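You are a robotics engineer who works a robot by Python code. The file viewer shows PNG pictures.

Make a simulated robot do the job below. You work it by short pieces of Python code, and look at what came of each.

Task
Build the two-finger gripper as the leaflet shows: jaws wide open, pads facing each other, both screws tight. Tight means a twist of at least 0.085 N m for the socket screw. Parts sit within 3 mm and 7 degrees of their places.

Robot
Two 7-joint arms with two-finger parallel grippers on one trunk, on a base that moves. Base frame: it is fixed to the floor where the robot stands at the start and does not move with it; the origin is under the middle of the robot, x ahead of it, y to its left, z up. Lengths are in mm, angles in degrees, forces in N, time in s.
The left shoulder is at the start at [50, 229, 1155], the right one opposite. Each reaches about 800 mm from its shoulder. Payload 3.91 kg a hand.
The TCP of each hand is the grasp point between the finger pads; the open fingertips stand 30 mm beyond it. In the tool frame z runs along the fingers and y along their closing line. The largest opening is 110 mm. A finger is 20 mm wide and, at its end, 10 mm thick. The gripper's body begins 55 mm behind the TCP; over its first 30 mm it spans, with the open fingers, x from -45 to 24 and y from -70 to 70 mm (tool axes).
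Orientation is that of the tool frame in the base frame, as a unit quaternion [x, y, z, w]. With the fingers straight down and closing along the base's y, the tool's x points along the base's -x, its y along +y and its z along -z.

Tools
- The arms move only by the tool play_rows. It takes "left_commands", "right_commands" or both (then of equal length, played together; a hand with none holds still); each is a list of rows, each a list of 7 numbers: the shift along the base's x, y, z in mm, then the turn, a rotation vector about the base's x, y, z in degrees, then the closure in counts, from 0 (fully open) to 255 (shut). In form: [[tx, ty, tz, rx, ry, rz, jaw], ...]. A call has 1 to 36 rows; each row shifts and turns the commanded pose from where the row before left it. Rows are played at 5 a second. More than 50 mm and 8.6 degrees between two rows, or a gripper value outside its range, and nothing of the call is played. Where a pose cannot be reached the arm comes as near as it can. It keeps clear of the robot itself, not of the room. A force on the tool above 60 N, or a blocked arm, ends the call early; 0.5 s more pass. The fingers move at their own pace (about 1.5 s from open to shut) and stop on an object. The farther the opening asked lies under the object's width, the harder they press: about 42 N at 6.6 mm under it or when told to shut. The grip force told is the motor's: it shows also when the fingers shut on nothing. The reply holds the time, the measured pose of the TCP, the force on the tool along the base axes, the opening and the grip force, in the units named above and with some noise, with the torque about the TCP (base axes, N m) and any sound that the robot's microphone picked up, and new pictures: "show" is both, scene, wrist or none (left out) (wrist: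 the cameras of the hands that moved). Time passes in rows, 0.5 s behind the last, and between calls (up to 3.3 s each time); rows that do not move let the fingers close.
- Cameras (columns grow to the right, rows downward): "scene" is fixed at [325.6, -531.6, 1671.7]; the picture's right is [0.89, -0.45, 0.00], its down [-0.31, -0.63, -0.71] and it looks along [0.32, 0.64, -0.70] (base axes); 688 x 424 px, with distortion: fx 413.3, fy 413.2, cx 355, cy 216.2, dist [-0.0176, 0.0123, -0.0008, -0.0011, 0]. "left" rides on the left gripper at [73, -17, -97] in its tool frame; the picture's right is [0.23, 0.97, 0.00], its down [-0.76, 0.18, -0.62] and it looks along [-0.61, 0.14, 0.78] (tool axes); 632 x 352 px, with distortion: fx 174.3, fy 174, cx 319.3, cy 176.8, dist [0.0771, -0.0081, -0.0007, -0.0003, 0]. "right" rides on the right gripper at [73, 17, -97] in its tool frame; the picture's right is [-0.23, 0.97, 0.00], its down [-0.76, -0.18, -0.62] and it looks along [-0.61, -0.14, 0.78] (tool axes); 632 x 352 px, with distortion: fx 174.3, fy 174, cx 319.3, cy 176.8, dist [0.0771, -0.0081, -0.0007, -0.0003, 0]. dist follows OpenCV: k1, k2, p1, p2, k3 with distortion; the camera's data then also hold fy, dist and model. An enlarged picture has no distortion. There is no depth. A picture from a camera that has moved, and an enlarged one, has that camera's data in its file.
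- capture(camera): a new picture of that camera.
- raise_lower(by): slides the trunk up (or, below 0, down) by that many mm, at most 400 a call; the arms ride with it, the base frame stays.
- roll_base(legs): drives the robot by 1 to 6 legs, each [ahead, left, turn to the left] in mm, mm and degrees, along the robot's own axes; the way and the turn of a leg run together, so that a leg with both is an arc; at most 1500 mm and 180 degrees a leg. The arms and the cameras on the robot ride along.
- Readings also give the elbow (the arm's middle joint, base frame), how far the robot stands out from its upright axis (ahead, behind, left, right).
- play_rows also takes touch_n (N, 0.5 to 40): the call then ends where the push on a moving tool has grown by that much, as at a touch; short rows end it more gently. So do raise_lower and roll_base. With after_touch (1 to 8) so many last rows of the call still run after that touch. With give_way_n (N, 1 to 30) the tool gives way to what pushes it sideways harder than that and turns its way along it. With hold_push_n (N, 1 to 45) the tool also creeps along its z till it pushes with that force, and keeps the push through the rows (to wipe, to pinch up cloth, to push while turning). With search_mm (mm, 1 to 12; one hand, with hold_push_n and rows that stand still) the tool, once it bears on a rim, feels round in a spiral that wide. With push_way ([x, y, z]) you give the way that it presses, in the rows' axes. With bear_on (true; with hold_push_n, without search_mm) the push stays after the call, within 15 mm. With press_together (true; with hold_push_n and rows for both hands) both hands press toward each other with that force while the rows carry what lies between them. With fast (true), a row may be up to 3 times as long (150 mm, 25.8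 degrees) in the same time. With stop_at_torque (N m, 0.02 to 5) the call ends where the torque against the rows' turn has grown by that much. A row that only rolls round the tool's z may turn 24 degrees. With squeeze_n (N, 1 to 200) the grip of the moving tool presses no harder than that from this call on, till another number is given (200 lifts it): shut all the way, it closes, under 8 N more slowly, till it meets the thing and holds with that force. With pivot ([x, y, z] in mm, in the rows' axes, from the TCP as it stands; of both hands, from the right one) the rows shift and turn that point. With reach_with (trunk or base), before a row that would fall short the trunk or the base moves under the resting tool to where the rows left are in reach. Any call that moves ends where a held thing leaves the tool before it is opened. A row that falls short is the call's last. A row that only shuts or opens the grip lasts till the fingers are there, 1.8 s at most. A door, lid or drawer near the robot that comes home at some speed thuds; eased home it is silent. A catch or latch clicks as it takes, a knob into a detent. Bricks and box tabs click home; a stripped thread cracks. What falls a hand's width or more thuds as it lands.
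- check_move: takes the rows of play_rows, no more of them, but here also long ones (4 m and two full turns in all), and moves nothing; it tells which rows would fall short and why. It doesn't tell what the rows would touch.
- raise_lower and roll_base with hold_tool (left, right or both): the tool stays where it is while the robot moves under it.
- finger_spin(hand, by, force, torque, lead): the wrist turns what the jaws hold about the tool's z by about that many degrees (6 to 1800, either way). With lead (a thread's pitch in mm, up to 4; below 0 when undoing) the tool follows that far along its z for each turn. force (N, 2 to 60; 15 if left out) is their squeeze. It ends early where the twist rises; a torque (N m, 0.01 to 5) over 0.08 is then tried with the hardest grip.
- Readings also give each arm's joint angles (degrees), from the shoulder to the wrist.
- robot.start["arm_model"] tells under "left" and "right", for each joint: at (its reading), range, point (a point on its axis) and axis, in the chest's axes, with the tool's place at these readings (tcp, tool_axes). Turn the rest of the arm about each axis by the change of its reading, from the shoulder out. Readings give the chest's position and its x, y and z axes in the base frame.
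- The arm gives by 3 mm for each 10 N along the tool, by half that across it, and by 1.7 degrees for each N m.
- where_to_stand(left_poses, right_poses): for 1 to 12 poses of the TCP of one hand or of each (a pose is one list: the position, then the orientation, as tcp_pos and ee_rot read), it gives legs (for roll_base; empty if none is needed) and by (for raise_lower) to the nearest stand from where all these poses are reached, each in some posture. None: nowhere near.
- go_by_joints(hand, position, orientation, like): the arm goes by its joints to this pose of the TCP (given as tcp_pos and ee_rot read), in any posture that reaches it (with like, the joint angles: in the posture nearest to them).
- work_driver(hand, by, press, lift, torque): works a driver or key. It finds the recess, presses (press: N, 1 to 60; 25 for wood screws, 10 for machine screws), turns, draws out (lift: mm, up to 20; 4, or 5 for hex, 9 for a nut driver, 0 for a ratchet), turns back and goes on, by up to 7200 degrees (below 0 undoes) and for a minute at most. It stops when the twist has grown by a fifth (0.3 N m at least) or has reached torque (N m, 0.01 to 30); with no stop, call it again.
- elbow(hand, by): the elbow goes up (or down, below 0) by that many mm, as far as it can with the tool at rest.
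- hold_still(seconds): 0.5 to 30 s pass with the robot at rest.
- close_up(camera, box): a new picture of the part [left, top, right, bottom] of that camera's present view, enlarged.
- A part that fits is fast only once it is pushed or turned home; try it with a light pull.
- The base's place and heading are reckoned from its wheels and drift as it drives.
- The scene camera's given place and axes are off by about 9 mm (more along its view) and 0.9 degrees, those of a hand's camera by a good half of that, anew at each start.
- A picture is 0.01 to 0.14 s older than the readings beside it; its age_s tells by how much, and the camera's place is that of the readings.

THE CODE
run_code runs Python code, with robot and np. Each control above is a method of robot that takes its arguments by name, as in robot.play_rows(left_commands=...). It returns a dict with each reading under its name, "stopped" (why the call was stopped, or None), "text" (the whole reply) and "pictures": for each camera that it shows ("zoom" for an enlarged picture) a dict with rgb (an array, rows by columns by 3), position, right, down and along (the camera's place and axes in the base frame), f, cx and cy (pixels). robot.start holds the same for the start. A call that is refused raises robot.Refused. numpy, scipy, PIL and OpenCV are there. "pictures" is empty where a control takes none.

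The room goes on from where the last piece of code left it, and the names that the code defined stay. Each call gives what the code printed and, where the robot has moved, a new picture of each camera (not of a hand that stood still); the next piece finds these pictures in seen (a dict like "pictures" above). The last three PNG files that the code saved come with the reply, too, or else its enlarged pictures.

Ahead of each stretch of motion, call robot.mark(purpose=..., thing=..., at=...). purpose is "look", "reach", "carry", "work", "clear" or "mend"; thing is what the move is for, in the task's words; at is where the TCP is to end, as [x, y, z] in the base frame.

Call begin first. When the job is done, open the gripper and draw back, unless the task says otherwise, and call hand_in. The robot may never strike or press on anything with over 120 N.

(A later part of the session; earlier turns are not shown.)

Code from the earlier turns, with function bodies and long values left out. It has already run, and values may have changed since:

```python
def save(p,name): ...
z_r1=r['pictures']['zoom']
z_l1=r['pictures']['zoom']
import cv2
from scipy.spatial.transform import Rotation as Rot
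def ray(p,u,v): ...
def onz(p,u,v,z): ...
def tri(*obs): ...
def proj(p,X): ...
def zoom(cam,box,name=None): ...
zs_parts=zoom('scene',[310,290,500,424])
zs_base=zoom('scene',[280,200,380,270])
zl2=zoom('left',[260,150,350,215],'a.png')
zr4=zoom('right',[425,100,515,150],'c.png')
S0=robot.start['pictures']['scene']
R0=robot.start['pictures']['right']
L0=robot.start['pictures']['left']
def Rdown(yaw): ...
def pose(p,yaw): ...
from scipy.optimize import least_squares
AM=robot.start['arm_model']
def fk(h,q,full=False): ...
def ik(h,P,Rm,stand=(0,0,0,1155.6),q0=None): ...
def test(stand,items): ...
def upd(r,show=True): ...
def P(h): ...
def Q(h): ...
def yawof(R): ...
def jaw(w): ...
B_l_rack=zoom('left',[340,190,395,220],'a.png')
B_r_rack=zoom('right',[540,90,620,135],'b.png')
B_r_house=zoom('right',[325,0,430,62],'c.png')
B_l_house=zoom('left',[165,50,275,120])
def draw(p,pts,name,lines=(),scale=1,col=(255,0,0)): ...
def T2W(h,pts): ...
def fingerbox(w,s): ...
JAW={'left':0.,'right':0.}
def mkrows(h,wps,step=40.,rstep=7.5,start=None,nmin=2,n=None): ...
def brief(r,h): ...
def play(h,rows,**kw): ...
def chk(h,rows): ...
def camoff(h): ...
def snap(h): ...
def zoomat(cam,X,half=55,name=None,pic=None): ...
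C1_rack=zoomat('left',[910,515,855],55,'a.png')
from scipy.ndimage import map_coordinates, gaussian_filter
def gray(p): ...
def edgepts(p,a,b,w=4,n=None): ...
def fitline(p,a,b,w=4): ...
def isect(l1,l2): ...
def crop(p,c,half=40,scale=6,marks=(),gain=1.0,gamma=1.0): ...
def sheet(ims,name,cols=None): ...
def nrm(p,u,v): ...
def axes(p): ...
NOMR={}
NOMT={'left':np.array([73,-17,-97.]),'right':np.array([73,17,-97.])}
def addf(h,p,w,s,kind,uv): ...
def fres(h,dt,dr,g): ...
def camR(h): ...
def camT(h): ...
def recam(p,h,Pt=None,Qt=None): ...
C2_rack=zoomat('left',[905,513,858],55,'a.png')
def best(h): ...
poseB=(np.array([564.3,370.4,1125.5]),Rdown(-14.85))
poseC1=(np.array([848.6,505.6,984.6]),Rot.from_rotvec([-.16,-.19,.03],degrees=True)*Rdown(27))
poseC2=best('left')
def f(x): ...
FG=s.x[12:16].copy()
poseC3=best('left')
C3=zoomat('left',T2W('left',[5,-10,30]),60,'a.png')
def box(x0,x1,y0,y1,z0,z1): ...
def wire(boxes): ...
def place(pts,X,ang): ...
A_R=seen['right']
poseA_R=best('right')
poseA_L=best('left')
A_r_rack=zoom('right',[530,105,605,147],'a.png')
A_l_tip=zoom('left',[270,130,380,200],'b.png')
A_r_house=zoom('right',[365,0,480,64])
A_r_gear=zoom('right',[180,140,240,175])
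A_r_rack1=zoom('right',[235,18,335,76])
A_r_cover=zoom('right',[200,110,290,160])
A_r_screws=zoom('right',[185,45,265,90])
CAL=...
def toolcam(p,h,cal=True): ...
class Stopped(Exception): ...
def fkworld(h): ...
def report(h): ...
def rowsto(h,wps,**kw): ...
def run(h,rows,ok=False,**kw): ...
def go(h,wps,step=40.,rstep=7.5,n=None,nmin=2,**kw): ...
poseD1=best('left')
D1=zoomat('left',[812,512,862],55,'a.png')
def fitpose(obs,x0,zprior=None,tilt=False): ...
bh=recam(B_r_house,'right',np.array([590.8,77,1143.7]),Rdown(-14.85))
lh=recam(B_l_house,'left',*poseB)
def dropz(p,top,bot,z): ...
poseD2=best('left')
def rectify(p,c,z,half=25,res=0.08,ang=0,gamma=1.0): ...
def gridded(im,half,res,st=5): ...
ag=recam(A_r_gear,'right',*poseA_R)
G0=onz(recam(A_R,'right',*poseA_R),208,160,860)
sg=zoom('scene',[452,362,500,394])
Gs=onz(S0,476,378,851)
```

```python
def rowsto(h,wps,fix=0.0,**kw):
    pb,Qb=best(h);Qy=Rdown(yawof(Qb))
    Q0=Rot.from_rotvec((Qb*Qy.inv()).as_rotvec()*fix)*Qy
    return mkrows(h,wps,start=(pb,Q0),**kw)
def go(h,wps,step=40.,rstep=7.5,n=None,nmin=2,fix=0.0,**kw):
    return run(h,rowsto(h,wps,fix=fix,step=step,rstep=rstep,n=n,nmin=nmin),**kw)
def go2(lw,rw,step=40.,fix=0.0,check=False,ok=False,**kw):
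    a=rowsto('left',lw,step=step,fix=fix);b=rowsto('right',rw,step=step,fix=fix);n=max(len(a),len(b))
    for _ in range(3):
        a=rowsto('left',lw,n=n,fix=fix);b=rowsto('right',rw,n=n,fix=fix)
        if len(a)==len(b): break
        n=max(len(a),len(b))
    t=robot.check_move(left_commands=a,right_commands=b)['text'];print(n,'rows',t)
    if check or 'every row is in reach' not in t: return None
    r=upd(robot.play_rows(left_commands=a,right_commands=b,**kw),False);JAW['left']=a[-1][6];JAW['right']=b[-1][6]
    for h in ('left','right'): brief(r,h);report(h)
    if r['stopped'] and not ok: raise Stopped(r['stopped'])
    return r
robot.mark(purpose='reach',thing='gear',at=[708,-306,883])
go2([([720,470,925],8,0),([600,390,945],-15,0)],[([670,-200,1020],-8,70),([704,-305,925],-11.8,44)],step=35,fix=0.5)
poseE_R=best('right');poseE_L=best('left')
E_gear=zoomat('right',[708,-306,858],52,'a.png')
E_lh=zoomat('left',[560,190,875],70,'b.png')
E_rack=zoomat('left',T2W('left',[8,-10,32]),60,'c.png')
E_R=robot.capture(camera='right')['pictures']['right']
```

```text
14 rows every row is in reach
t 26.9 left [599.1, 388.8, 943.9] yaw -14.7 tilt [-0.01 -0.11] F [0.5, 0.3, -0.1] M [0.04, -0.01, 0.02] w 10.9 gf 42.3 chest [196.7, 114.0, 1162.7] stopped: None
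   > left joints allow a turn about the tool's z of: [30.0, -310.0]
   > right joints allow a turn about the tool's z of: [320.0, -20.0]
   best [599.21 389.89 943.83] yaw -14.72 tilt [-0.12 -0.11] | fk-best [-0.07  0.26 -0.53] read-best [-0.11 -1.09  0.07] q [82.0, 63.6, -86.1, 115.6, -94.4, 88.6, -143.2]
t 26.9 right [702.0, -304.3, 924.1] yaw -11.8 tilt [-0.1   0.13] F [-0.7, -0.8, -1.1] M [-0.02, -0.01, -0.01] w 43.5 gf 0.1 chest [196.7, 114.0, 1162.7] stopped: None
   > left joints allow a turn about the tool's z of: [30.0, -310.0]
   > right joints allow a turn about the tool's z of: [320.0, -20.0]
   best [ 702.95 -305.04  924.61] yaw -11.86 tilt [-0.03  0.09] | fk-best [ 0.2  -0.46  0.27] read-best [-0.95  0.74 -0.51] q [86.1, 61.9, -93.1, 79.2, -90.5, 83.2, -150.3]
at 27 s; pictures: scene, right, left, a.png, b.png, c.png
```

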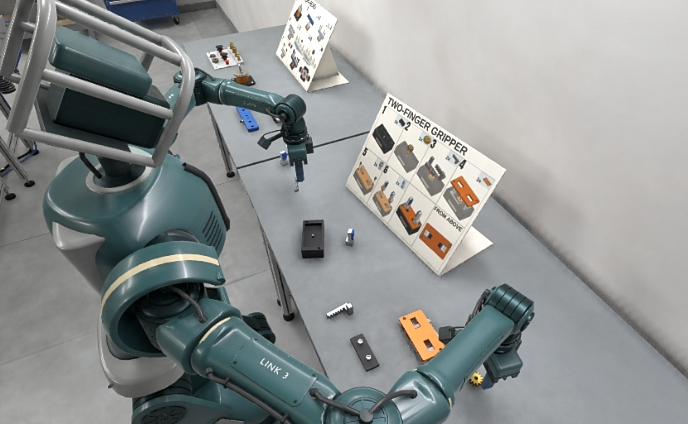

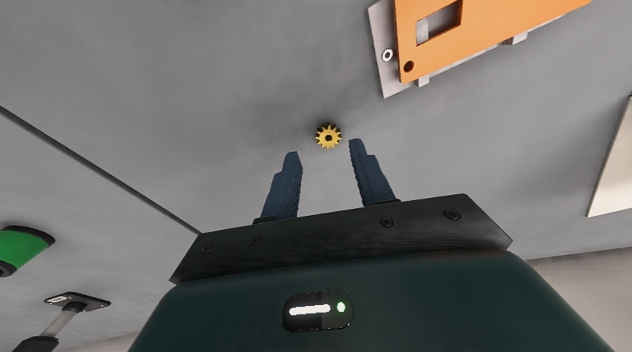

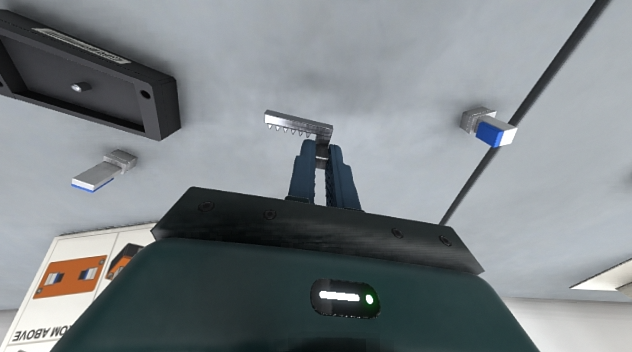

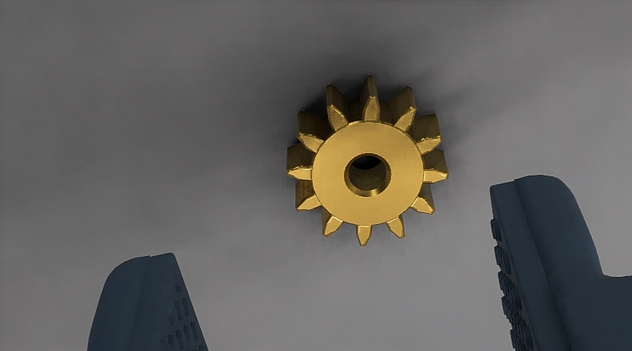

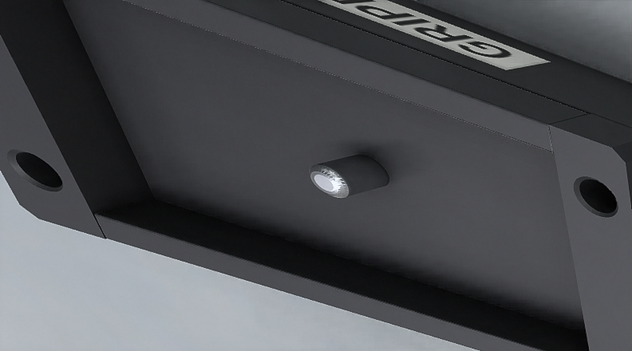

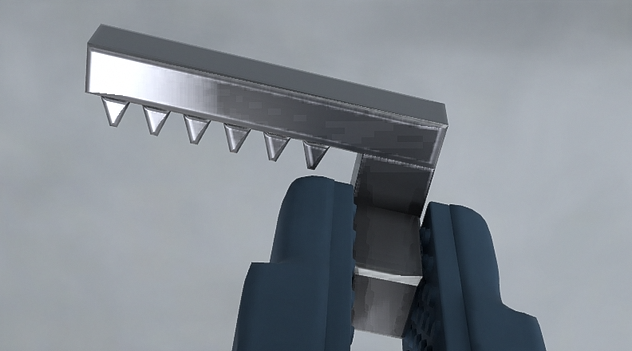

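```python
E_f=zoomat('right',T2W('right',[0,0,28]),55)
E_cov=zoom('right',[355,0,545,105])
E_lfB=zoomat('left',[605,541,885],52);E_lfA=zoomat('left',[630,125,885],52)
sheet([crop(E_f,(175,130),70,4,gamma=.7),crop(E_f,(500,80),70,4,gamma=.7)],'a.png',2)
eg=recam(E_gear,'right',*poseE_R)
G1=onz(eg,368,174,860);print(G1,tri((eg,368,174),(ag,*proj(ag,[708.4,-305.9,860])[0])))
sheet([gridded(rectify(eg,G1,860,20,.05),20,.05)],'b.png')
save(E_cov,'c.png')
```

```text
[ 705.52 -300.37  860.  ] (array([ 703.67, -299.34,  867.  ]), [1.3, 1.3])
at 27 s; pictures: a.png, b.png, c.png
```

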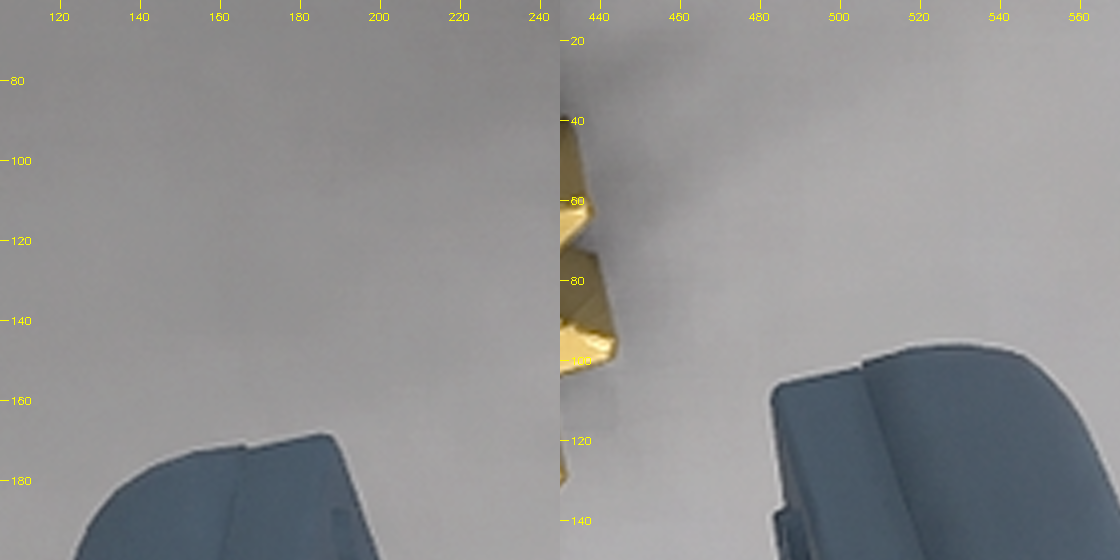

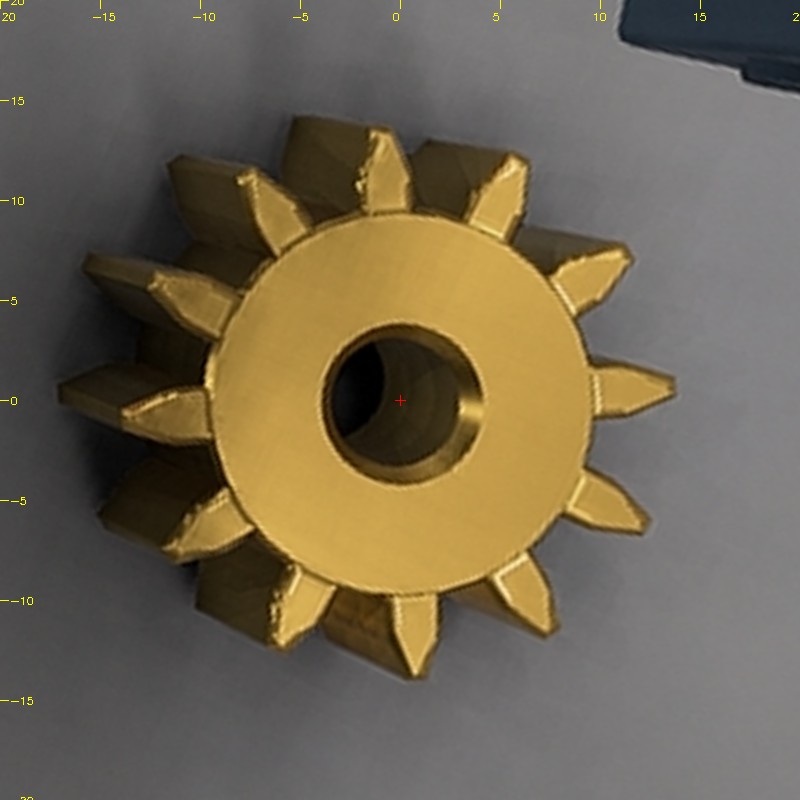

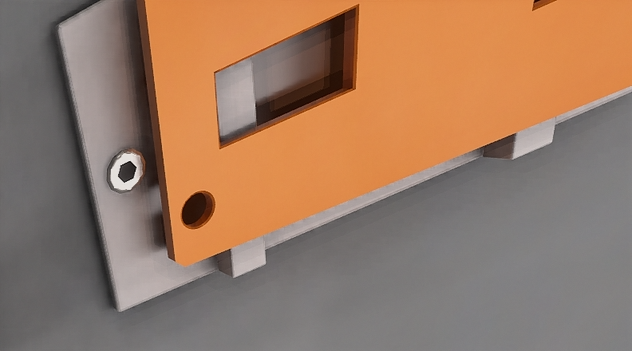

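```python
addf('right',E_f,43.5,-1,'N',(167,171.5));addf('right',E_f,43.5,1,'N',(505.5,101.5));addf('right',E_f,43.5,-1,'A',(187.7,167.8));addf('right',E_f,43.5,1,'A',(482.3,106.3))
st=robot.start
def avgpose(h,pic):
    Qc=axes(pic)*NOMR[h].inv();Qb=Rot.from_quat([Qc.as_quat(),st[h+'_ee_rot'],Rot.from_matrix(np.array(AM[h]['tool_axes']).T).as_quat()]).mean()
    return (np.array(st[h+'_tcp_pos'])+np.array(pic['position'])-Qb.apply(NOMT[h])+np.array(AM[h]['tcp'])+st['chest position'])/3,Qb
VIEWS={'0R':('right',0,avgpose('right',R0)),'0L':('left',0,avgpose('left',L0)),'BR':('right',1,(np.array([591,77.3,1144.1]),Rdown(-14.87))),'BL':('left',1,poseB),
 'C1':('left',1,poseC1),'C2':('left',1,poseC2),'C3':('left',1,poseC3),'AR':('right',2,poseA_R),'AL':('left',2,poseA_L),'ER':('right',2,poseE_R),'EL':('left',2,poseE_L),'D1':('left',2,poseD1)}
OBS=[]
def ob(view,pic,**pts):
    for k,uv in pts.items(): OBS.append((view,k,nrm(pic,*uv),pic['f']))
ob('0R',z_r1,gear=(243,314),s1=(379,126),s2=(326,136),c2=(311,286),c1=(412,242));ob('0R',zr4,pin=(318,208),h1=(497,186),h2=(151,232))
ob('0L',z_l1,gear=(307,230),s1=(441,128),s2=(390,118),c2=(373,227));ob('0L',zl2,pin=(298,222),h1=(394,246),h2=(198,201))
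ob('BR',B_r_house,h1=(507,70),h2=(129,262),pin=(308,170));ob('BR',B_r_rack,tbp=(391,118),tbf=(149,282))
ob('BL',B_l_house,h1=(443,204),h2=(153,189),pin=(301,196));ob('BL',B_l_rack,tbp=(377,134),tbf=(181,205))
ob('C1',C1_rack,tbp=(423,123),tbf=(203,80));ob('C2',C2_rack,tbp=(469,117),tbf=(150,41));ob('C3',C3,tbp=(455,102),tbf=(105,23))
ob('AR',A_r_house,h1=(518.5,123.7),h2=(146.7,190),pin=(327.3,157.5));ob('AR',A_r_gear,gear=proj(ag,[708.4,-305.9,860])[0]);ob('AR',A_r_rack,tbf2=(180,183),tbp2=(439,102))
ob('AL',A_l_tip,tbf2=(119,247));ob('D1',D1,tbf2=(161,16),tbp2=(478,91))
ob('ER',E_gear,gear=proj(eg,G1+[.15,-.2,0])[0]);ob('ER',E_cov,c2=(198,209));ob('EL',E_lh,h1=(596,196),h2=(35,171),pin=(324,184))
ob('S',zs_parts,gear=(565,276),s1=(203,160),s2=(229,209),c2=(454,186),c1=(340,90));ob('S',zs_base,pin=(241,209),h1=(206,130),h2=(277,288))
sheet([np.asarray(A_r_cover['rgb']),np.asarray(A_r_screws['rgb'])[:A_r_cover['rgb'].shape[0]]] if A_r_cover['rgb'].shape==A_r_screws['rgb'].shape else [A_r_cover['rgb']],'a.png',1)
save(A_r_screws,'b.png');save(A_r_rack1,'c.png')
```

```text
at 27 s; pictures: a.png, b.png, c.png
```

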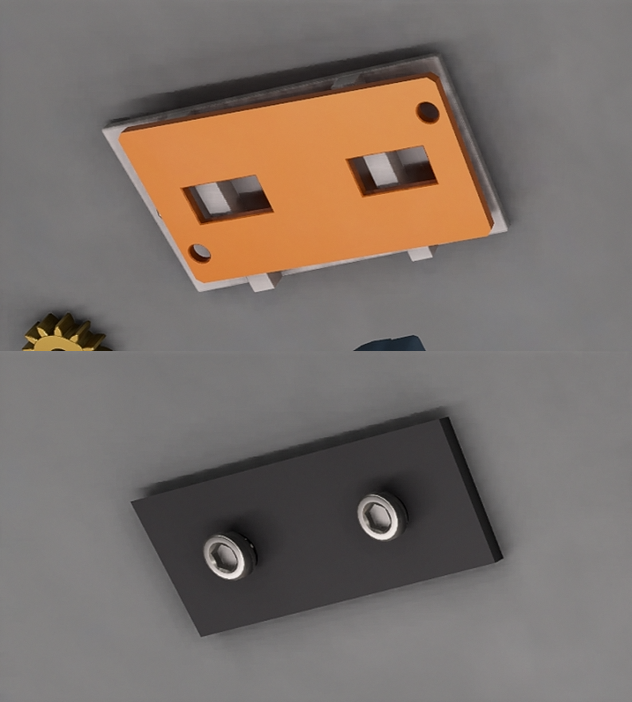

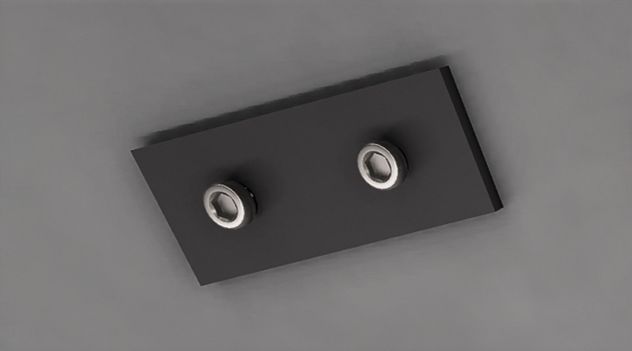

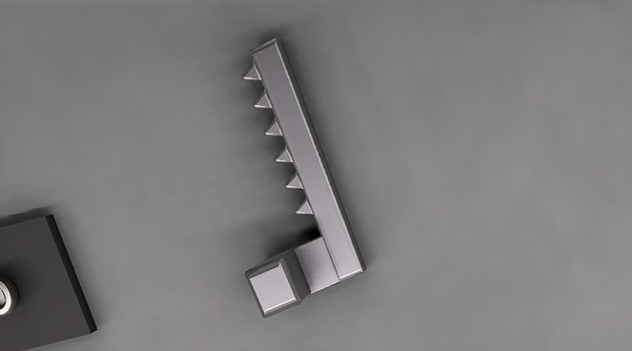

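```python
ob('AR',A_r_cover,c1=(427.5,112),c2=(200,253));ob('AR',A_r_screws,s1=(377,166),s2=(223.5,206))
PT0=dict(gear=[705,-301,860],s1=[536,-127,864],s2=[536,-168,864],c1=[646,-127,866],c2=[677,-225,866],pin=[561,191,879],h1=[565,242,880],h2=[557,140,880],tbp=[878,524,860],tbf=[903,476,860],tbf2=[797,476,860],tbp2=[787,530,860])
SAME=[('h1','h2'),('s1','s2'),('c1','c2'),('tbp','tbf'),('tbp','tbf2'),('tbp','tbp2')]
def bundle(verbose=True):
    global CAL,FG,PT,VOPT,SCAL
    vn=list(VIEWS);pn=[k for k in PT0 if any(o[1]==k for o in OBS)]
    x0=np.r_[CAL['left'][0],CAL['left'][1],CAL['right'][0],CAL['right'][1],FG,np.zeros(6),np.zeros(6),np.zeros(6*len(vn)),np.ravel([PT0[k] for k in pn])]
    iv=28;ip=iv+6*len(vn);RS=axes(S0)
    def vpose(x,v):
        h,sd,(p,q)=VIEWS[v];d=x[iv+6*vn.index(v):][:6];p=p+d[:3];q=Rot.from_rotvec(d[3:],degrees=True)*q
        if sd<2:
            o=x[22+3*sd:][:3];Rz=Rot.from_euler('z',o[2],degrees=True);p=Rz.apply(p-[200,100,0])+[200+o[0],100+o[1],0];q=Rz*q
        return p,q
    def f(x,det=False):
        o=[];cams={}
        for v in vn:
            h=VIEWS[v][0];k=0 if h=='left' else 6;p,q=vpose(x,v)
            cams[v]=(p+q.apply(NOMT[h]+x[k:k+3]),(q*Rot.from_rotvec(x[k+3:k+6],degrees=True)*NOMR[h]).as_matrix())
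        cams['S']=(S0['position']+x[16:19],(Rot.from_rotvec(x[19:22],degrees=True)*RS).as_matrix())
        X={k:x[ip+3*i:][:3] for i,k in enumerate(pn)}
        for v,k,n,ff in OBS:
            c=cams[v][1].T@(X[k]-cams[v][0]);e=(c[:2]/c[2]-n)*ff/1.2;o+=list(e)
            if det and np.abs(e).max()>1.5: print('  big',v,k,e)
        o+=list(fres('left',x[:3],x[3:6],x[12:16]))+list(fres('right',x[6:9],x[9:12],x[12:16]))
        o+=list(x[:3]/6)+list(x[3:6]/.6)+list(x[6:9]/6)+list(x[9:12]/.6)+[(x[12]-10)/1,(x[15]-x[12])/.3]+list(x[16:19]/8)+list(x[19:22]/.8)+list(x[22:28]/np.array([4,4,.5,4,4,.5]))
        for i,v in enumerate(vn):
            sc=1.0 if VIEWS[v][1]==2 else 1.4;o+=list(x[iv+6*i:][:6]/(np.array([.5,.5,.5,.06,.06,.06])*sc))
        o+=[(X[a][2]-X[b][2])/.15 for a,b in SAME if a in X and b in X]
        return np.array(o)
    s=least_squares(f,x0,loss='soft_l1',f_scale=2);x=s.x;sd=np.sqrt(np.diag(np.linalg.inv(s.jac.T@s.jac)))
    CAL={'left':(x[:3].copy(),x[3:6].copy()),'right':(x[6:9].copy(),x[9:12].copy())};FG=x[12:16].copy();SCAL=x[16:22].copy()
    PT={k:x[ip+3*i:][:3].copy() for i,k in enumerate(pn)};VOPT={v:vpose(x,v) for v in vn};f(x,True)
    if verbose:
        print('chi2',2*s.cost,len(s.fun)-len(x));print('L',x[:6],sd[:6]);print('R',x[6:12],sd[6:12]);print('FG',FG,'scene',x[16:22],'odo',x[22:28])
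        for i,k in enumerate(pn): print(k,PT[k],sd[ip+3*i:][:3])
        print({v:x[iv+6*i:][:6].round(2).tolist() for i,v in enumerate(vn)})
bundle()
print(np.linalg.norm(PT['h1']-PT['h2']),np.linalg.norm(PT['c1']-PT['c2']),np.linalg.norm(PT['s1']-PT['s2']))
```

```text
chi2 50.47761270243348 122
L [ 2.99 -2.45 -9.06 -0.31  0.55 -0.16] [0.35 0.25 0.31 0.08 0.13 0.06]
R [ 5.92 -3.82 -6.58 -0.39  0.51 -0.19] [0.32 0.22 0.29 0.07 0.11 0.05]
FG [9.68 0.81 4.25 9.76] scene [ 4.69  4.82 -7.53  0.69 -0.02  0.38] odo [ 2.19  0.54  0.18 -0.96 -1.06  0.31]
gear [ 706.4  -300.76  858.93] [0.75 0.62 1.23]
s1 [ 534.09 -127.9   864.52] [0.5  0.56 1.01]
s2 [ 533.51 -167.94  864.53] [0.52 0.61 1.01]
c1 [ 644.94 -124.1   868.17] [0.61 0.53 0.9 ]
c2 [ 674.6  -221.59  868.17] [0.57 0.48 0.9 ]
pin [556.36 192.4  880.83] [0.37 0.44 0.62]
h1 [560.03 243.35 882.05] [0.38 0.43 0.61]
h2 [552.51 141.79 882.05] [0.39 0.45 0.61]
tbp [874.7  526.89 859.71] [1.33 1.24 0.86]
tbf [900.61 478.65 859.76] [1.23 1.31 0.86]
tbf2 [797.08 476.35 859.67] [0.56 0.42 0.85]
tbp2 [786.44 530.02 859.76] [0.56 0.52 0.88]
{'0R': [0.02, 0.18, 0.02, 0.01, -0.0, 0.03], '0L': [0.04, -0.16, 0.37, -0.03, -0.03, -0.03], 'BR': [0.16, -0.2, 0.04, 0.0, -0.01, -0.05], 'BL': [0.05, 0.02, -0.08, -0.0, 0.01, 0.01], 'C1': [0.22, 0.46, 0.06, 0.02, -0.01, -0.0], 'C2': [-0.15, 0.37, 0.48, -0.0, 0.0, 0.03], 'C3': [-0.3, -0.72, -0.34, 0.0, 0.0, -0.02], 'AR': [-0.24, 0.06, -0.21, 0.02, 0.01, -0.03], 'AL': [-0.56, -0.05, -0.46, -0.0, 0.03, -0.0], 'ER': [0.29, -0.14, 0.19, -0.0, -0.0, -0.01], 'EL': [0.21, 0.09, -0.03, 0.01, -0.0, -0.01], 'D1': [0.21, 0.04, 0.24, -0.0, -0.0, 0.0]}
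101.83192799921312 101.8980034006247 40.03887127297218
at 27 s; pictures: none, as the robot has not moved
```

```python
robot.mark(purpose='reach',thing='gear',at=[706.4,-300.8,883])
go('right',[([706.2,-300.8,903],-12,40),([706.2,-300.8,883.5],-12,38)],step=14,touch_n=6)
poseF=best('right');F_gear=zoomat('right',[706,-301,858],52,'a.png')
fg=recam(F_gear,'right',*poseF)
sheet([gridded(rectify(fg,poseF[0],859,22,.06,ang=-12),22,.06)],'b.png')
```

```text
t 29.4 right [705.7, -301.7, 883.4] yaw -11.8 tilt [-0.1   0.13] F [-0.1, -0.2, 1.2] M [0.0, 0.0, 0.01] w 38.5 gf 0.1 chest [196.7, 114.1, 1162.7] stopped: None
   > right joints allow a turn about the tool's z of: [320.0, -20.0]
   best [ 706.46 -301.49  884.06] yaw -11.87 tilt [-0.08  0.17] | fk-best [-0.09 -0.04 -0.03] read-best [-0.76 -0.21 -0.66] q [81.6, 59.9, -93.9, 76.8, -91.4, 78.2, -150.5]
at 29 s; pictures: scene, right, a.png, b.png
```

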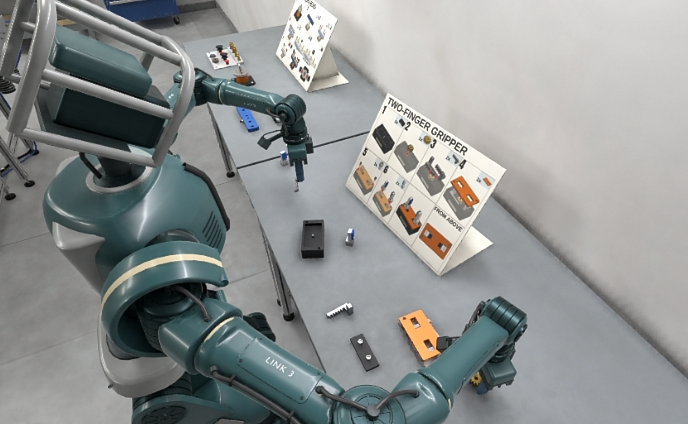

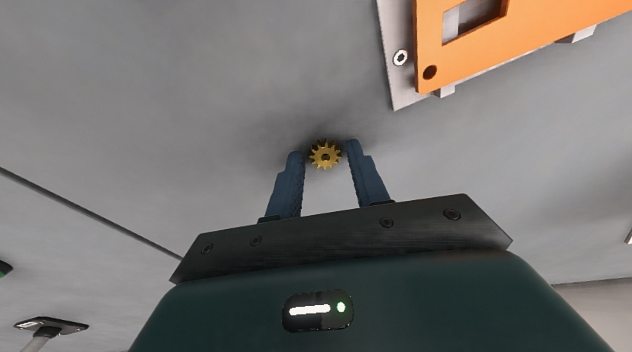

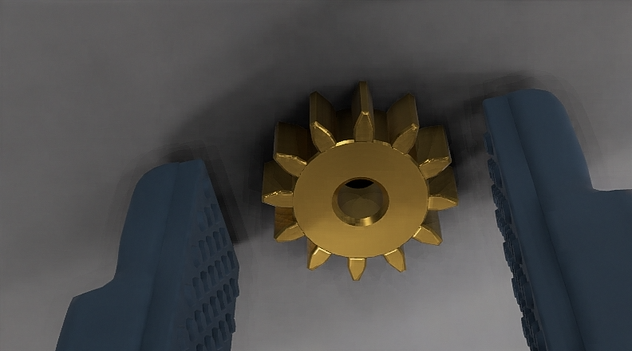

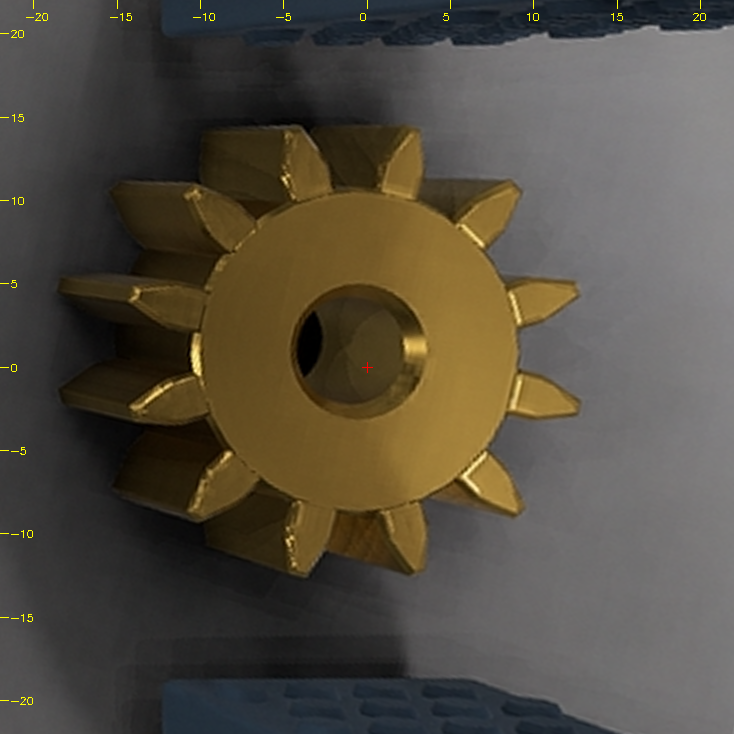

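```python
run('right',[[0,0.7,-1.5,0,0,0,jaw(30)],[0,0,0,0,0,0,255],[0,0,0,0,0,0,255]])
poseF2=best('right')
robot.mark(purpose='carry',thing='gear',at=[556.3,192.5,904])
rows=rowsto('right',[([704,-295,915],-12,0),([620,-100,950],-10,0),([560,120,950],-9,0),([556.3,192.5,926],-8,0)],step=36);chk('right',rows)
run('right',rows)
poseG=best('right');G_gear=zoomat('right',T2W('right',[0,0,26]),52,'a.png');G_h=zoomat('right',[556,192,882],90,'b.png');G_l=zoomat('left',[556,192,885],70,'c.png')
```

```text
t 30.2 right [707.6, -301.6, 884.4] yaw -11.8 tilt [-0.1   0.13] F [-0.1, -0.8, 2.3] M [-0.04, -0.05, -0.02] w 25.8 gf 42.0 chest [196.6, 114.1, 1162.7] stopped: None
   > right joints allow a turn about the tool's z of: [320.0, -20.0]
   best [ 707.25 -301.06  884.31] yaw -11.88 tilt [-0.01  0.12] | fk-best [-0.15  0.18 -0.34] read-best [ 0.35 -0.54  0.09] q [81.6, 59.8, -93.9, 76.8, -91.5, 78.1, -150.4]
18 rows: every row is in reach
t 34.3 right [554.8, 192.1, 922.9] yaw -7.9 tilt [-0.01 -0.11] F [0.7, -0.9, -0.6] M [0.0, 0.01, -0.02] w 25.8 gf 42.2 chest [195.7, 113.5, 1153.9] stopped: None
   > right joints allow a turn about the tool's z of: [260.0, -90.0]
   best [555.64 192.18 922.27] yaw -7.85 tilt [-0.09 -0.02] | fk-best [-0.22  0.13  0.38] read-best [-0.84 -0.08  0.63] q [85.3, 2.8, -92.8, 96.3, -94.9, 87.5, -78.0]
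at 34 s; pictures: scene, right, a.png, b.png, c.png
```

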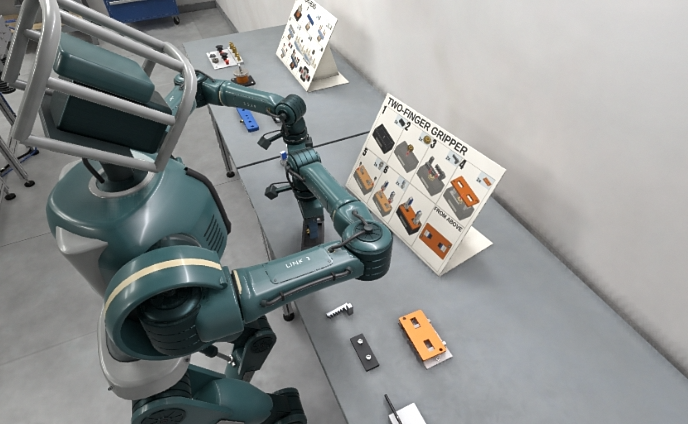

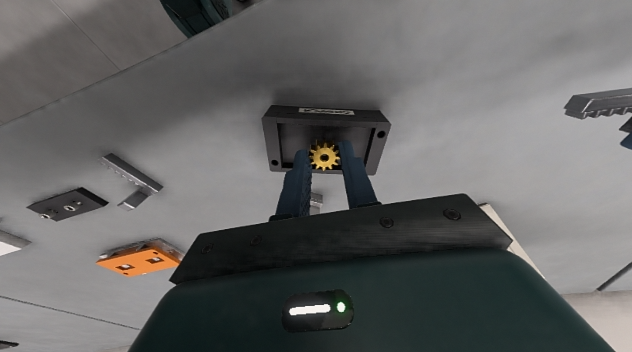

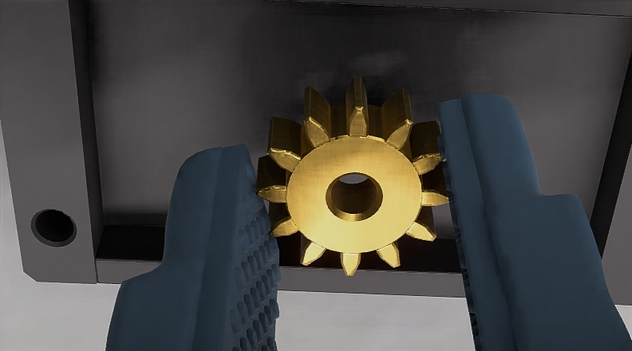

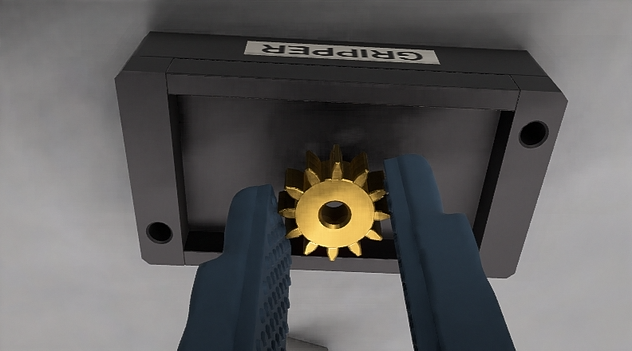

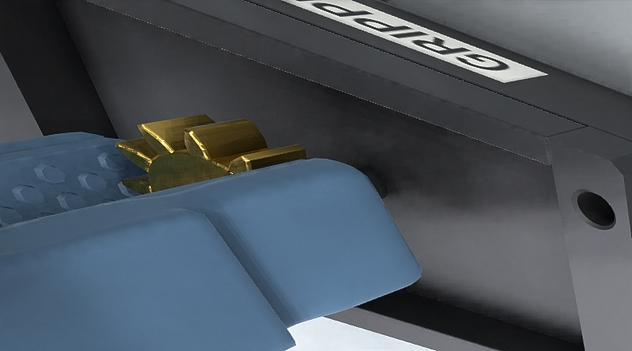

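```python
gh=recam(G_h,'right',*poseG)
H1=onz(gh,534,134,882);H2=onz(gh,159,232,882);HC=(H1+H2)/2;print(H1,H2,HC,np.linalg.norm(H1-H2))
ua=np.degrees(np.arctan2(*(H1-H2)[[1,0]]))-19.5;print(ua)
sheet([gridded(rectify(gh,HC,882,(62,34),.09,ang=ua,gamma=.6),(62,34),.09)],'a.png')
gg=recam(G_gear,'right',*poseG)
sheet([gridded(rectify(gg,poseG[0],poseG[0][2]-25.3,18,.045,ang=ua),18,.045,1)],'b.png')
```

```text
[559.79 243.65 882.  ] [551.98 142.11 882.  ] [555.88 192.88 882.  ] 101.83675063004328
66.10209114879059
at 34 s; pictures: a.png, b.png
```

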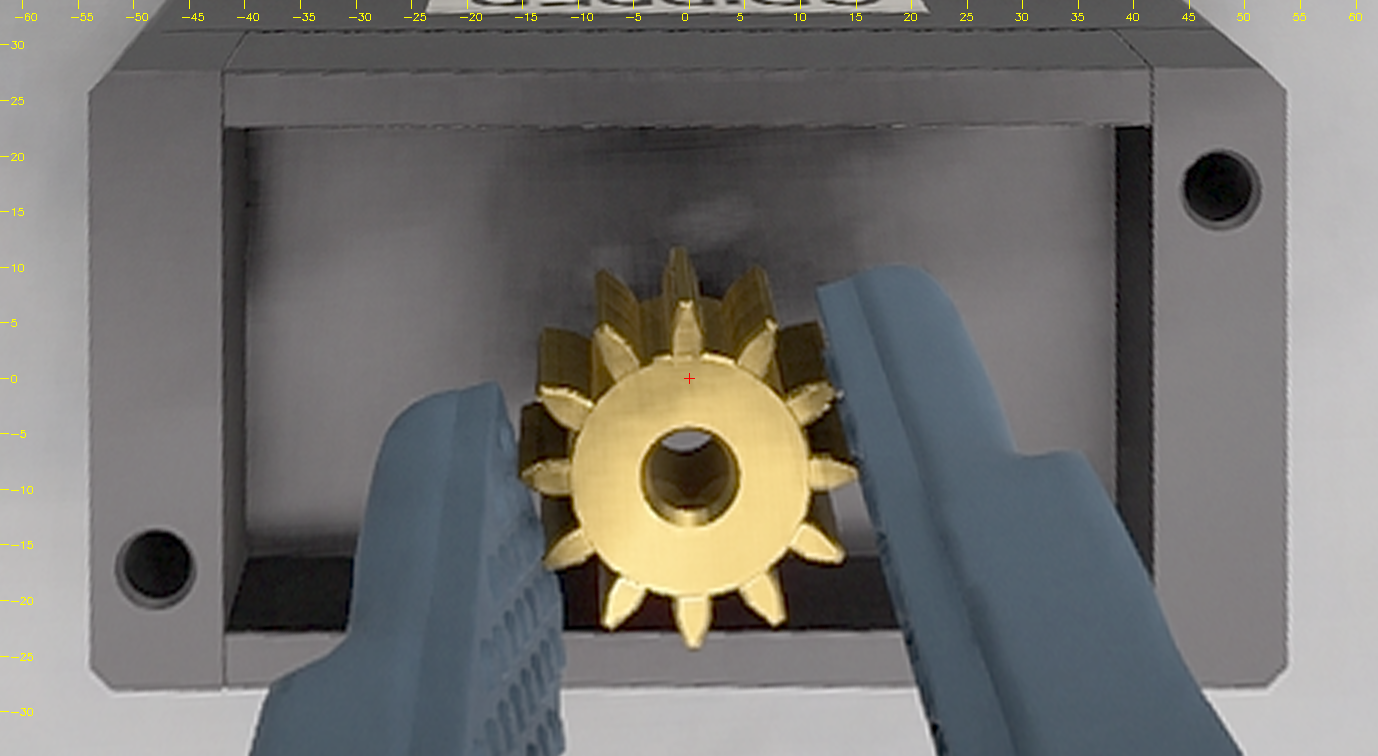

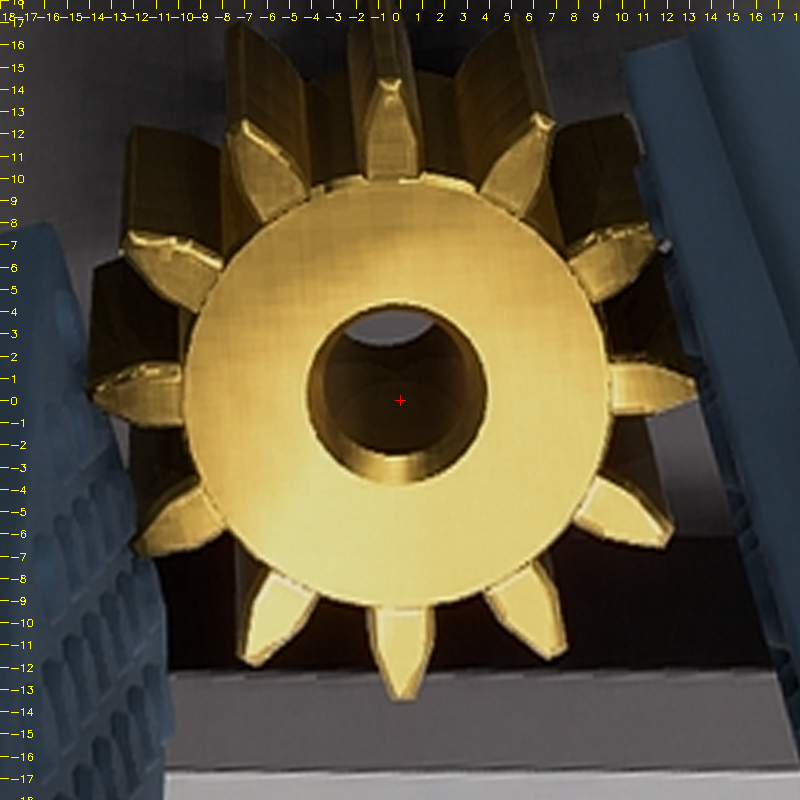

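```python
UA=66.3
rows=[[0.6,0.7,-3,0,0,-2,255]]+[[0,0,-3,0,0,0,255]]*3+[[0,0,-2,0,0,0,255]]*4
run('right',rows,ok=True,touch_n=5)
poseH=best('right');H_h=zoomat('right',[556,192,878],95,'a.png');H_l=zoomat('left',[556,192,878],70,'b.png')
```

```text
t 35.9 right [557.0, 194.5, 914.8] yaw -10.0 tilt [-0.11  0.01] F [-0.9, 0.1, -0.8] M [-0.02, -0.01, -0.04] w 25.8 gf 42.0 chest [195.8, 113.6, 1153.9] stopped: stopped in row 6 (right hand): the force on the tool changed by as much as was asked; the commanded pose now lies on the row's line, as far along as the tool got
   > right joints allow a turn about the tool's z of: [250.0, -90.0]
   > stopped in row 6 (right hand): the force on the tool changed by as much as was asked; the commanded pose now lies on the row's line, as far along as the tool got
   best [556.54 193.11 914.42] yaw -9.95 tilt [-0.15 -0.03] | fk-best [-0.17 -0.23 -0.2 ] read-best [0.46 1.39 0.38] q [84.5, 2.6, -93.5, 95.7, -95.7, 86.9, -76.2]
at 36 s; pictures: scene, right, a.png, b.png
```

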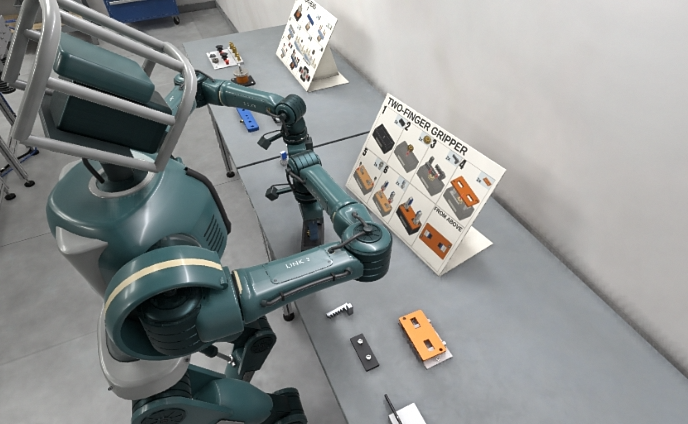

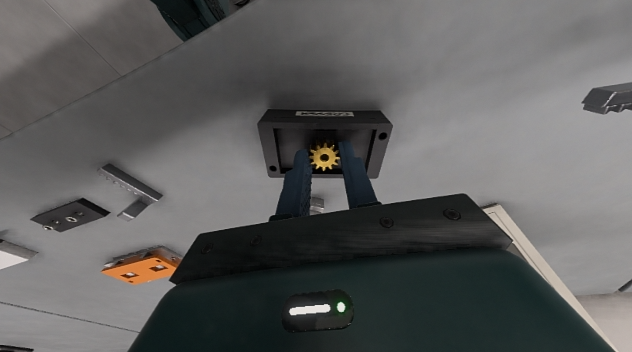

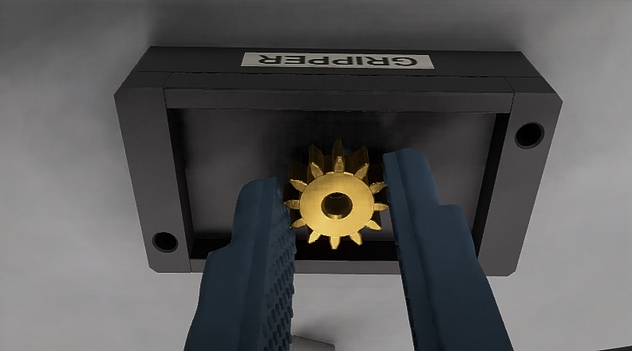

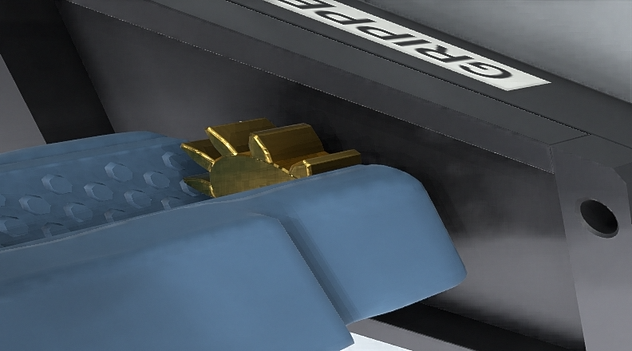

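```python
def seg(a,b,n): return np.linspace(a,b,n)
def circ(c,r,a0=0,a1=360,n=24):
    t=np.radians(np.linspace(a0,a1,n,endpoint=(a1-a0)<360));return np.c_[c[0]+r*np.cos(t),c[1]+r*np.sin(t),np.full(n,c[2])],np.c_[-np.sin(t),np.cos(t),np.zeros(n)]
def segs(L,ds=2.0):
    Pn=[];T=[]
    for a,b in L:
        a=np.array(a,float);b=np.array(b,float);n=max(3,int(np.linalg.norm(b-a)/ds));Pn.append(seg(a,b,n));T.append(np.tile((b-a)/np.linalg.norm(b-a),(n,1)))
    return np.vstack(Pn),np.vstack(T)
def cat(*ms): return np.vstack([m[0] for m in ms]),np.vstack([m[1] for m in ms])
def edgefit(items,x0,free=(0,1,2,3),ws=(6,3,2),thr=1.0,name=None,zprior=None,quiet=False):
    """items: list of (pic,(pts,tangents)); x = x,y,z,ang,tiltx,tilty"""
    x=np.r_[np.array(x0,float),np.zeros(6-len(x0))];free=list(free)
    def W(x,M): return place(Rot.from_rotvec([x[4],x[5],0],degrees=True).apply(M),x[:3],x[3])
    for w in ws:
        D=[]
        for p,(M,T) in items:
            uv=proj(p,W(x,M));t=proj(p,W(x,M+T*.1))-uv;t/=np.linalg.norm(t,axis=1)[:,None];nn=np.c_[-t[:,1],t[:,0]]
            ss=np.arange(-w,w+.01,.25);g=gray(p);H,Wd=g.shape[:2];v=0
            for k in (-1,0,1):
                q=uv[:,None]+ss[None,:,None]*nn[:,None]+k*t[:,None]
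                v=v+np.stack([map_coordinates(g[...,i],[q[...,1],q[...,0]],order=3,prefilter=False,mode='nearest') for i in range(3)],-1)/3
            d=np.linalg.norm(np.gradient(v,axis=1),axis=2)*4;j=d.argmax(1);m=d.max(1)
            wt=np.clip(d-0.6*m[:,None],0,None)*(np.abs(np.arange(len(ss))[None]-j[:,None])<=5);off=(wt*ss).sum(1)/np.maximum(wt.sum(1),1e-9)
            ok=(m>thr)&(j>0)&(j<len(ss)-1)&(uv[:,0]>3)&(uv[:,0]<Wd-4)&(uv[:,1]>3)&(uv[:,1]<H-4)
            D.append((p,M[ok],(uv+off[:,None]*nn)[ok],nn[ok]))
        def f(y):
            xx=x.copy();xx[free]=y
            o=np.concatenate([((proj(p,W(xx,M))-e)*nn).sum(1) for p,M,e,nn in D if len(M)])
            return np.r_[o,(xx[2]-zprior[0])/zprior[1]] if zprior else o
        s=least_squares(f,x[free],loss='cauchy',f_scale=max(.5,w/4));x[free]=s.x
    if not quiet: print('edgefit',x,'n',len(s.fun),'med %.2f'%np.median(np.abs(s.fun)),'sd',np.sqrt(np.diag(np.linalg.pinv(s.jac.T@s.jac)))*.5)
    if name:
        ims=[]
        for (p,M,e,nn),(_,(M0,_)) in zip(D,items):
            im=cv2.resize((255*(p['rgb']/255.)**.7).astype(np.uint8),None,fx=2,fy=2,interpolation=cv2.INTER_CUBIC)
            for q in (proj(p,W(x,M0))+.5)*2-.5: cv2.circle(im,tuple(np.round(q*16).astype(int)),20,(255,0,0),-1,cv2.LINE_AA,4)
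            ims.append(im)
        hh=min(i.shape[0] for i in ims);ww=min(i.shape[1] for i in ims);sheet([i[:hh,:ww] for i in ims],name,1)
    return x
HOUS=cat(segs([([-54,-25,0],[-54,25,0]),([54,-25,0],[54,25,0]),([-51,-27.9,0],[-41,-27.9,0]),([41,-27.9,0],[51,-27.9,0]),([-41.9,-21,0],[-41.9,21,0]),([41.9,-10,0],[41.9,21,0]),([-8,-27.9,0],[15,-27.9,0]),([-8,-22.7,0],[15,-22.7,0]),([-40,22.7,0],[40,22.7,0])]),circ([47.9,17,-.55],3.0),circ([-47.9,-17,-.55],3.0))
GEAR=cat(circ([0,0,0],4.08,n=48),*[circ([0,0,0],9.55,a+8,a+22,4) for a in range(150,391,30)])
xg=edgefit([(gh,HOUS)],[555.9,192.9,882,66.3]);
gx=edgefit([(gg,GEAR)],[555.26,192.19,poseG[0][2]-25.3,67.3],free=(0,1,2),ws=(3,2),name='b.png')
GT=poseG[1].inv().apply(gx[:3]-poseG[0]);print('gear top in tool',GT)
hh=recam(H_h,'right',*poseH);xh=edgefit([(hh,HOUS)],[555.9,192.9,882,66.3],name='a.png')
Hg=zoomat('right',T2W('right',[0,0,26]),52);hg=recam(Hg,'right',*poseH)
gx2=edgefit([(hg,GEAR)],np.r_[poseH[0]+poseH[1].apply(GT),65.3],free=(0,1,2),ws=(3,2))
print('pin - gear',xh[:3]-gx2[:3])
```

```text
edgefit [555.89 192.75 881.93  66.17   0.     0.  ] n 194 med 0.21 sd [0.03 0.02 0.05 0.04]
edgefit [555.   192.25 897.54  67.3    0.     0.  ] n 84 med 0.18 sd [0.11 0.04 0.19]
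gear top in tool [ 0.6  -0.   24.73]
edgefit [556.04 192.98 882.05  66.12   0.     0.  ] n 200 med 0.21 sd [0.04 0.02 0.04 0.04]
edgefit [555.98 193.17 889.55  65.3    0.     0.  ] n 84 med 0.15 sd [0.11 0.04 0.18]
pin - gear [ 0.06 -0.2  -7.5 ]
at 36 s; pictures: b.png, a.png
```

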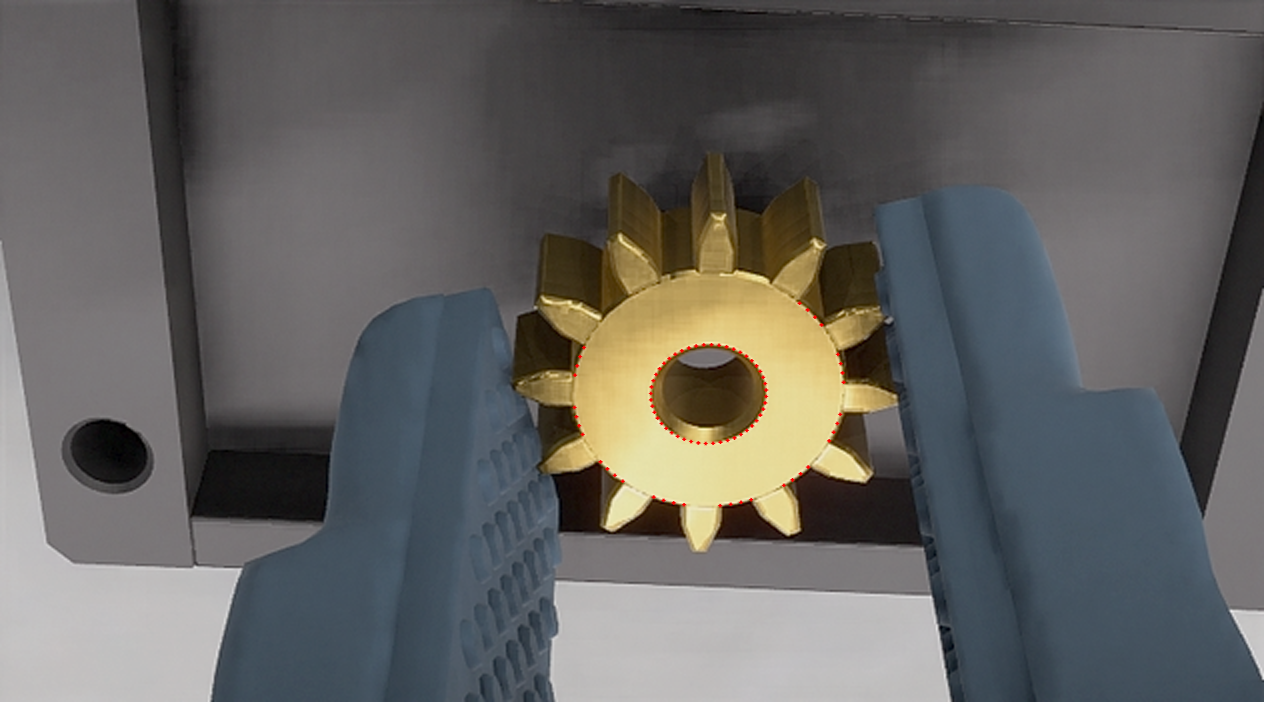

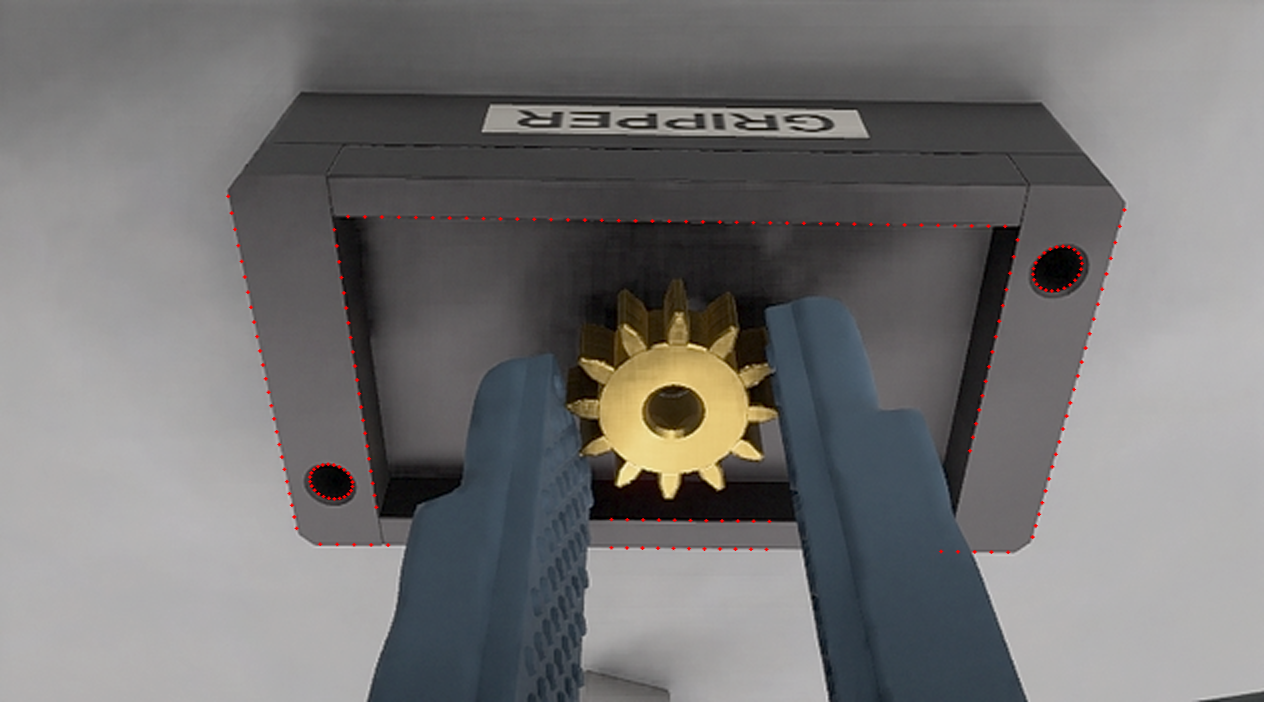

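```python
robot.mark(purpose='work',thing='gear',at=[556.5,193,906])
run('right',[[0,0,0,0,0,0,255]]*3,ok=True,hold_push_n=9,search_mm=2)
poseH=best('right');H_h=zoomat('right',[556,192,878],100,'a.png');Hg=zoomat('right',T2W('right',[0,0,26]),52,'b.png')
hh=recam(H_h,'right',*poseH);hg=recam(Hg,'right',*poseH)
xh=edgefit([(hh,HOUS)],xh[:4]);gx2=edgefit([(hg,GEAR)],np.r_[poseH[0]+poseH[1].apply(GT),65.3],free=(0,1,2),ws=(5,3,2));print('pin - gear',xh[:3]-gx2[:3])
```

```text
t 53.4 right [557.8, 192.7, 906.6] yaw -10.4 tilt [0.27 0.44] F [1.6, 3.7, 8.4] M [-0.02, 0.01, 0.0] w 25.8 gf 41.7 chest [195.6, 113.8, 1153.9] stopped: None
   > right joints allow a turn about the tool's z of: [260.0, -90.0]
   > the right tool went since the first touch: [0.0, -0.7, -0.3]
   best [556.68 192.77 906.31] yaw -10.42 tilt [0.14 0.47] | fk-best [-0.73  0.03 -0.3 ] read-best [ 1.12 -0.07  0.29] q [83.9, 2.9, -94.4, 96.0, -96.7, 85.5, -75.6]
edgefit [556.16 193.46 881.99  65.57   0.     0.  ] n 198 med 0.20 sd [0.03 0.02 0.04 0.04]
edgefit [556.37 193.03 881.62  65.3    0.     0.  ] n 84 med 0.17 sd [0.12 0.04 0.2 ]
pin - gear [-0.21  0.43  0.37]
at 53 s; pictures: scene, right, a.png, b.png
```

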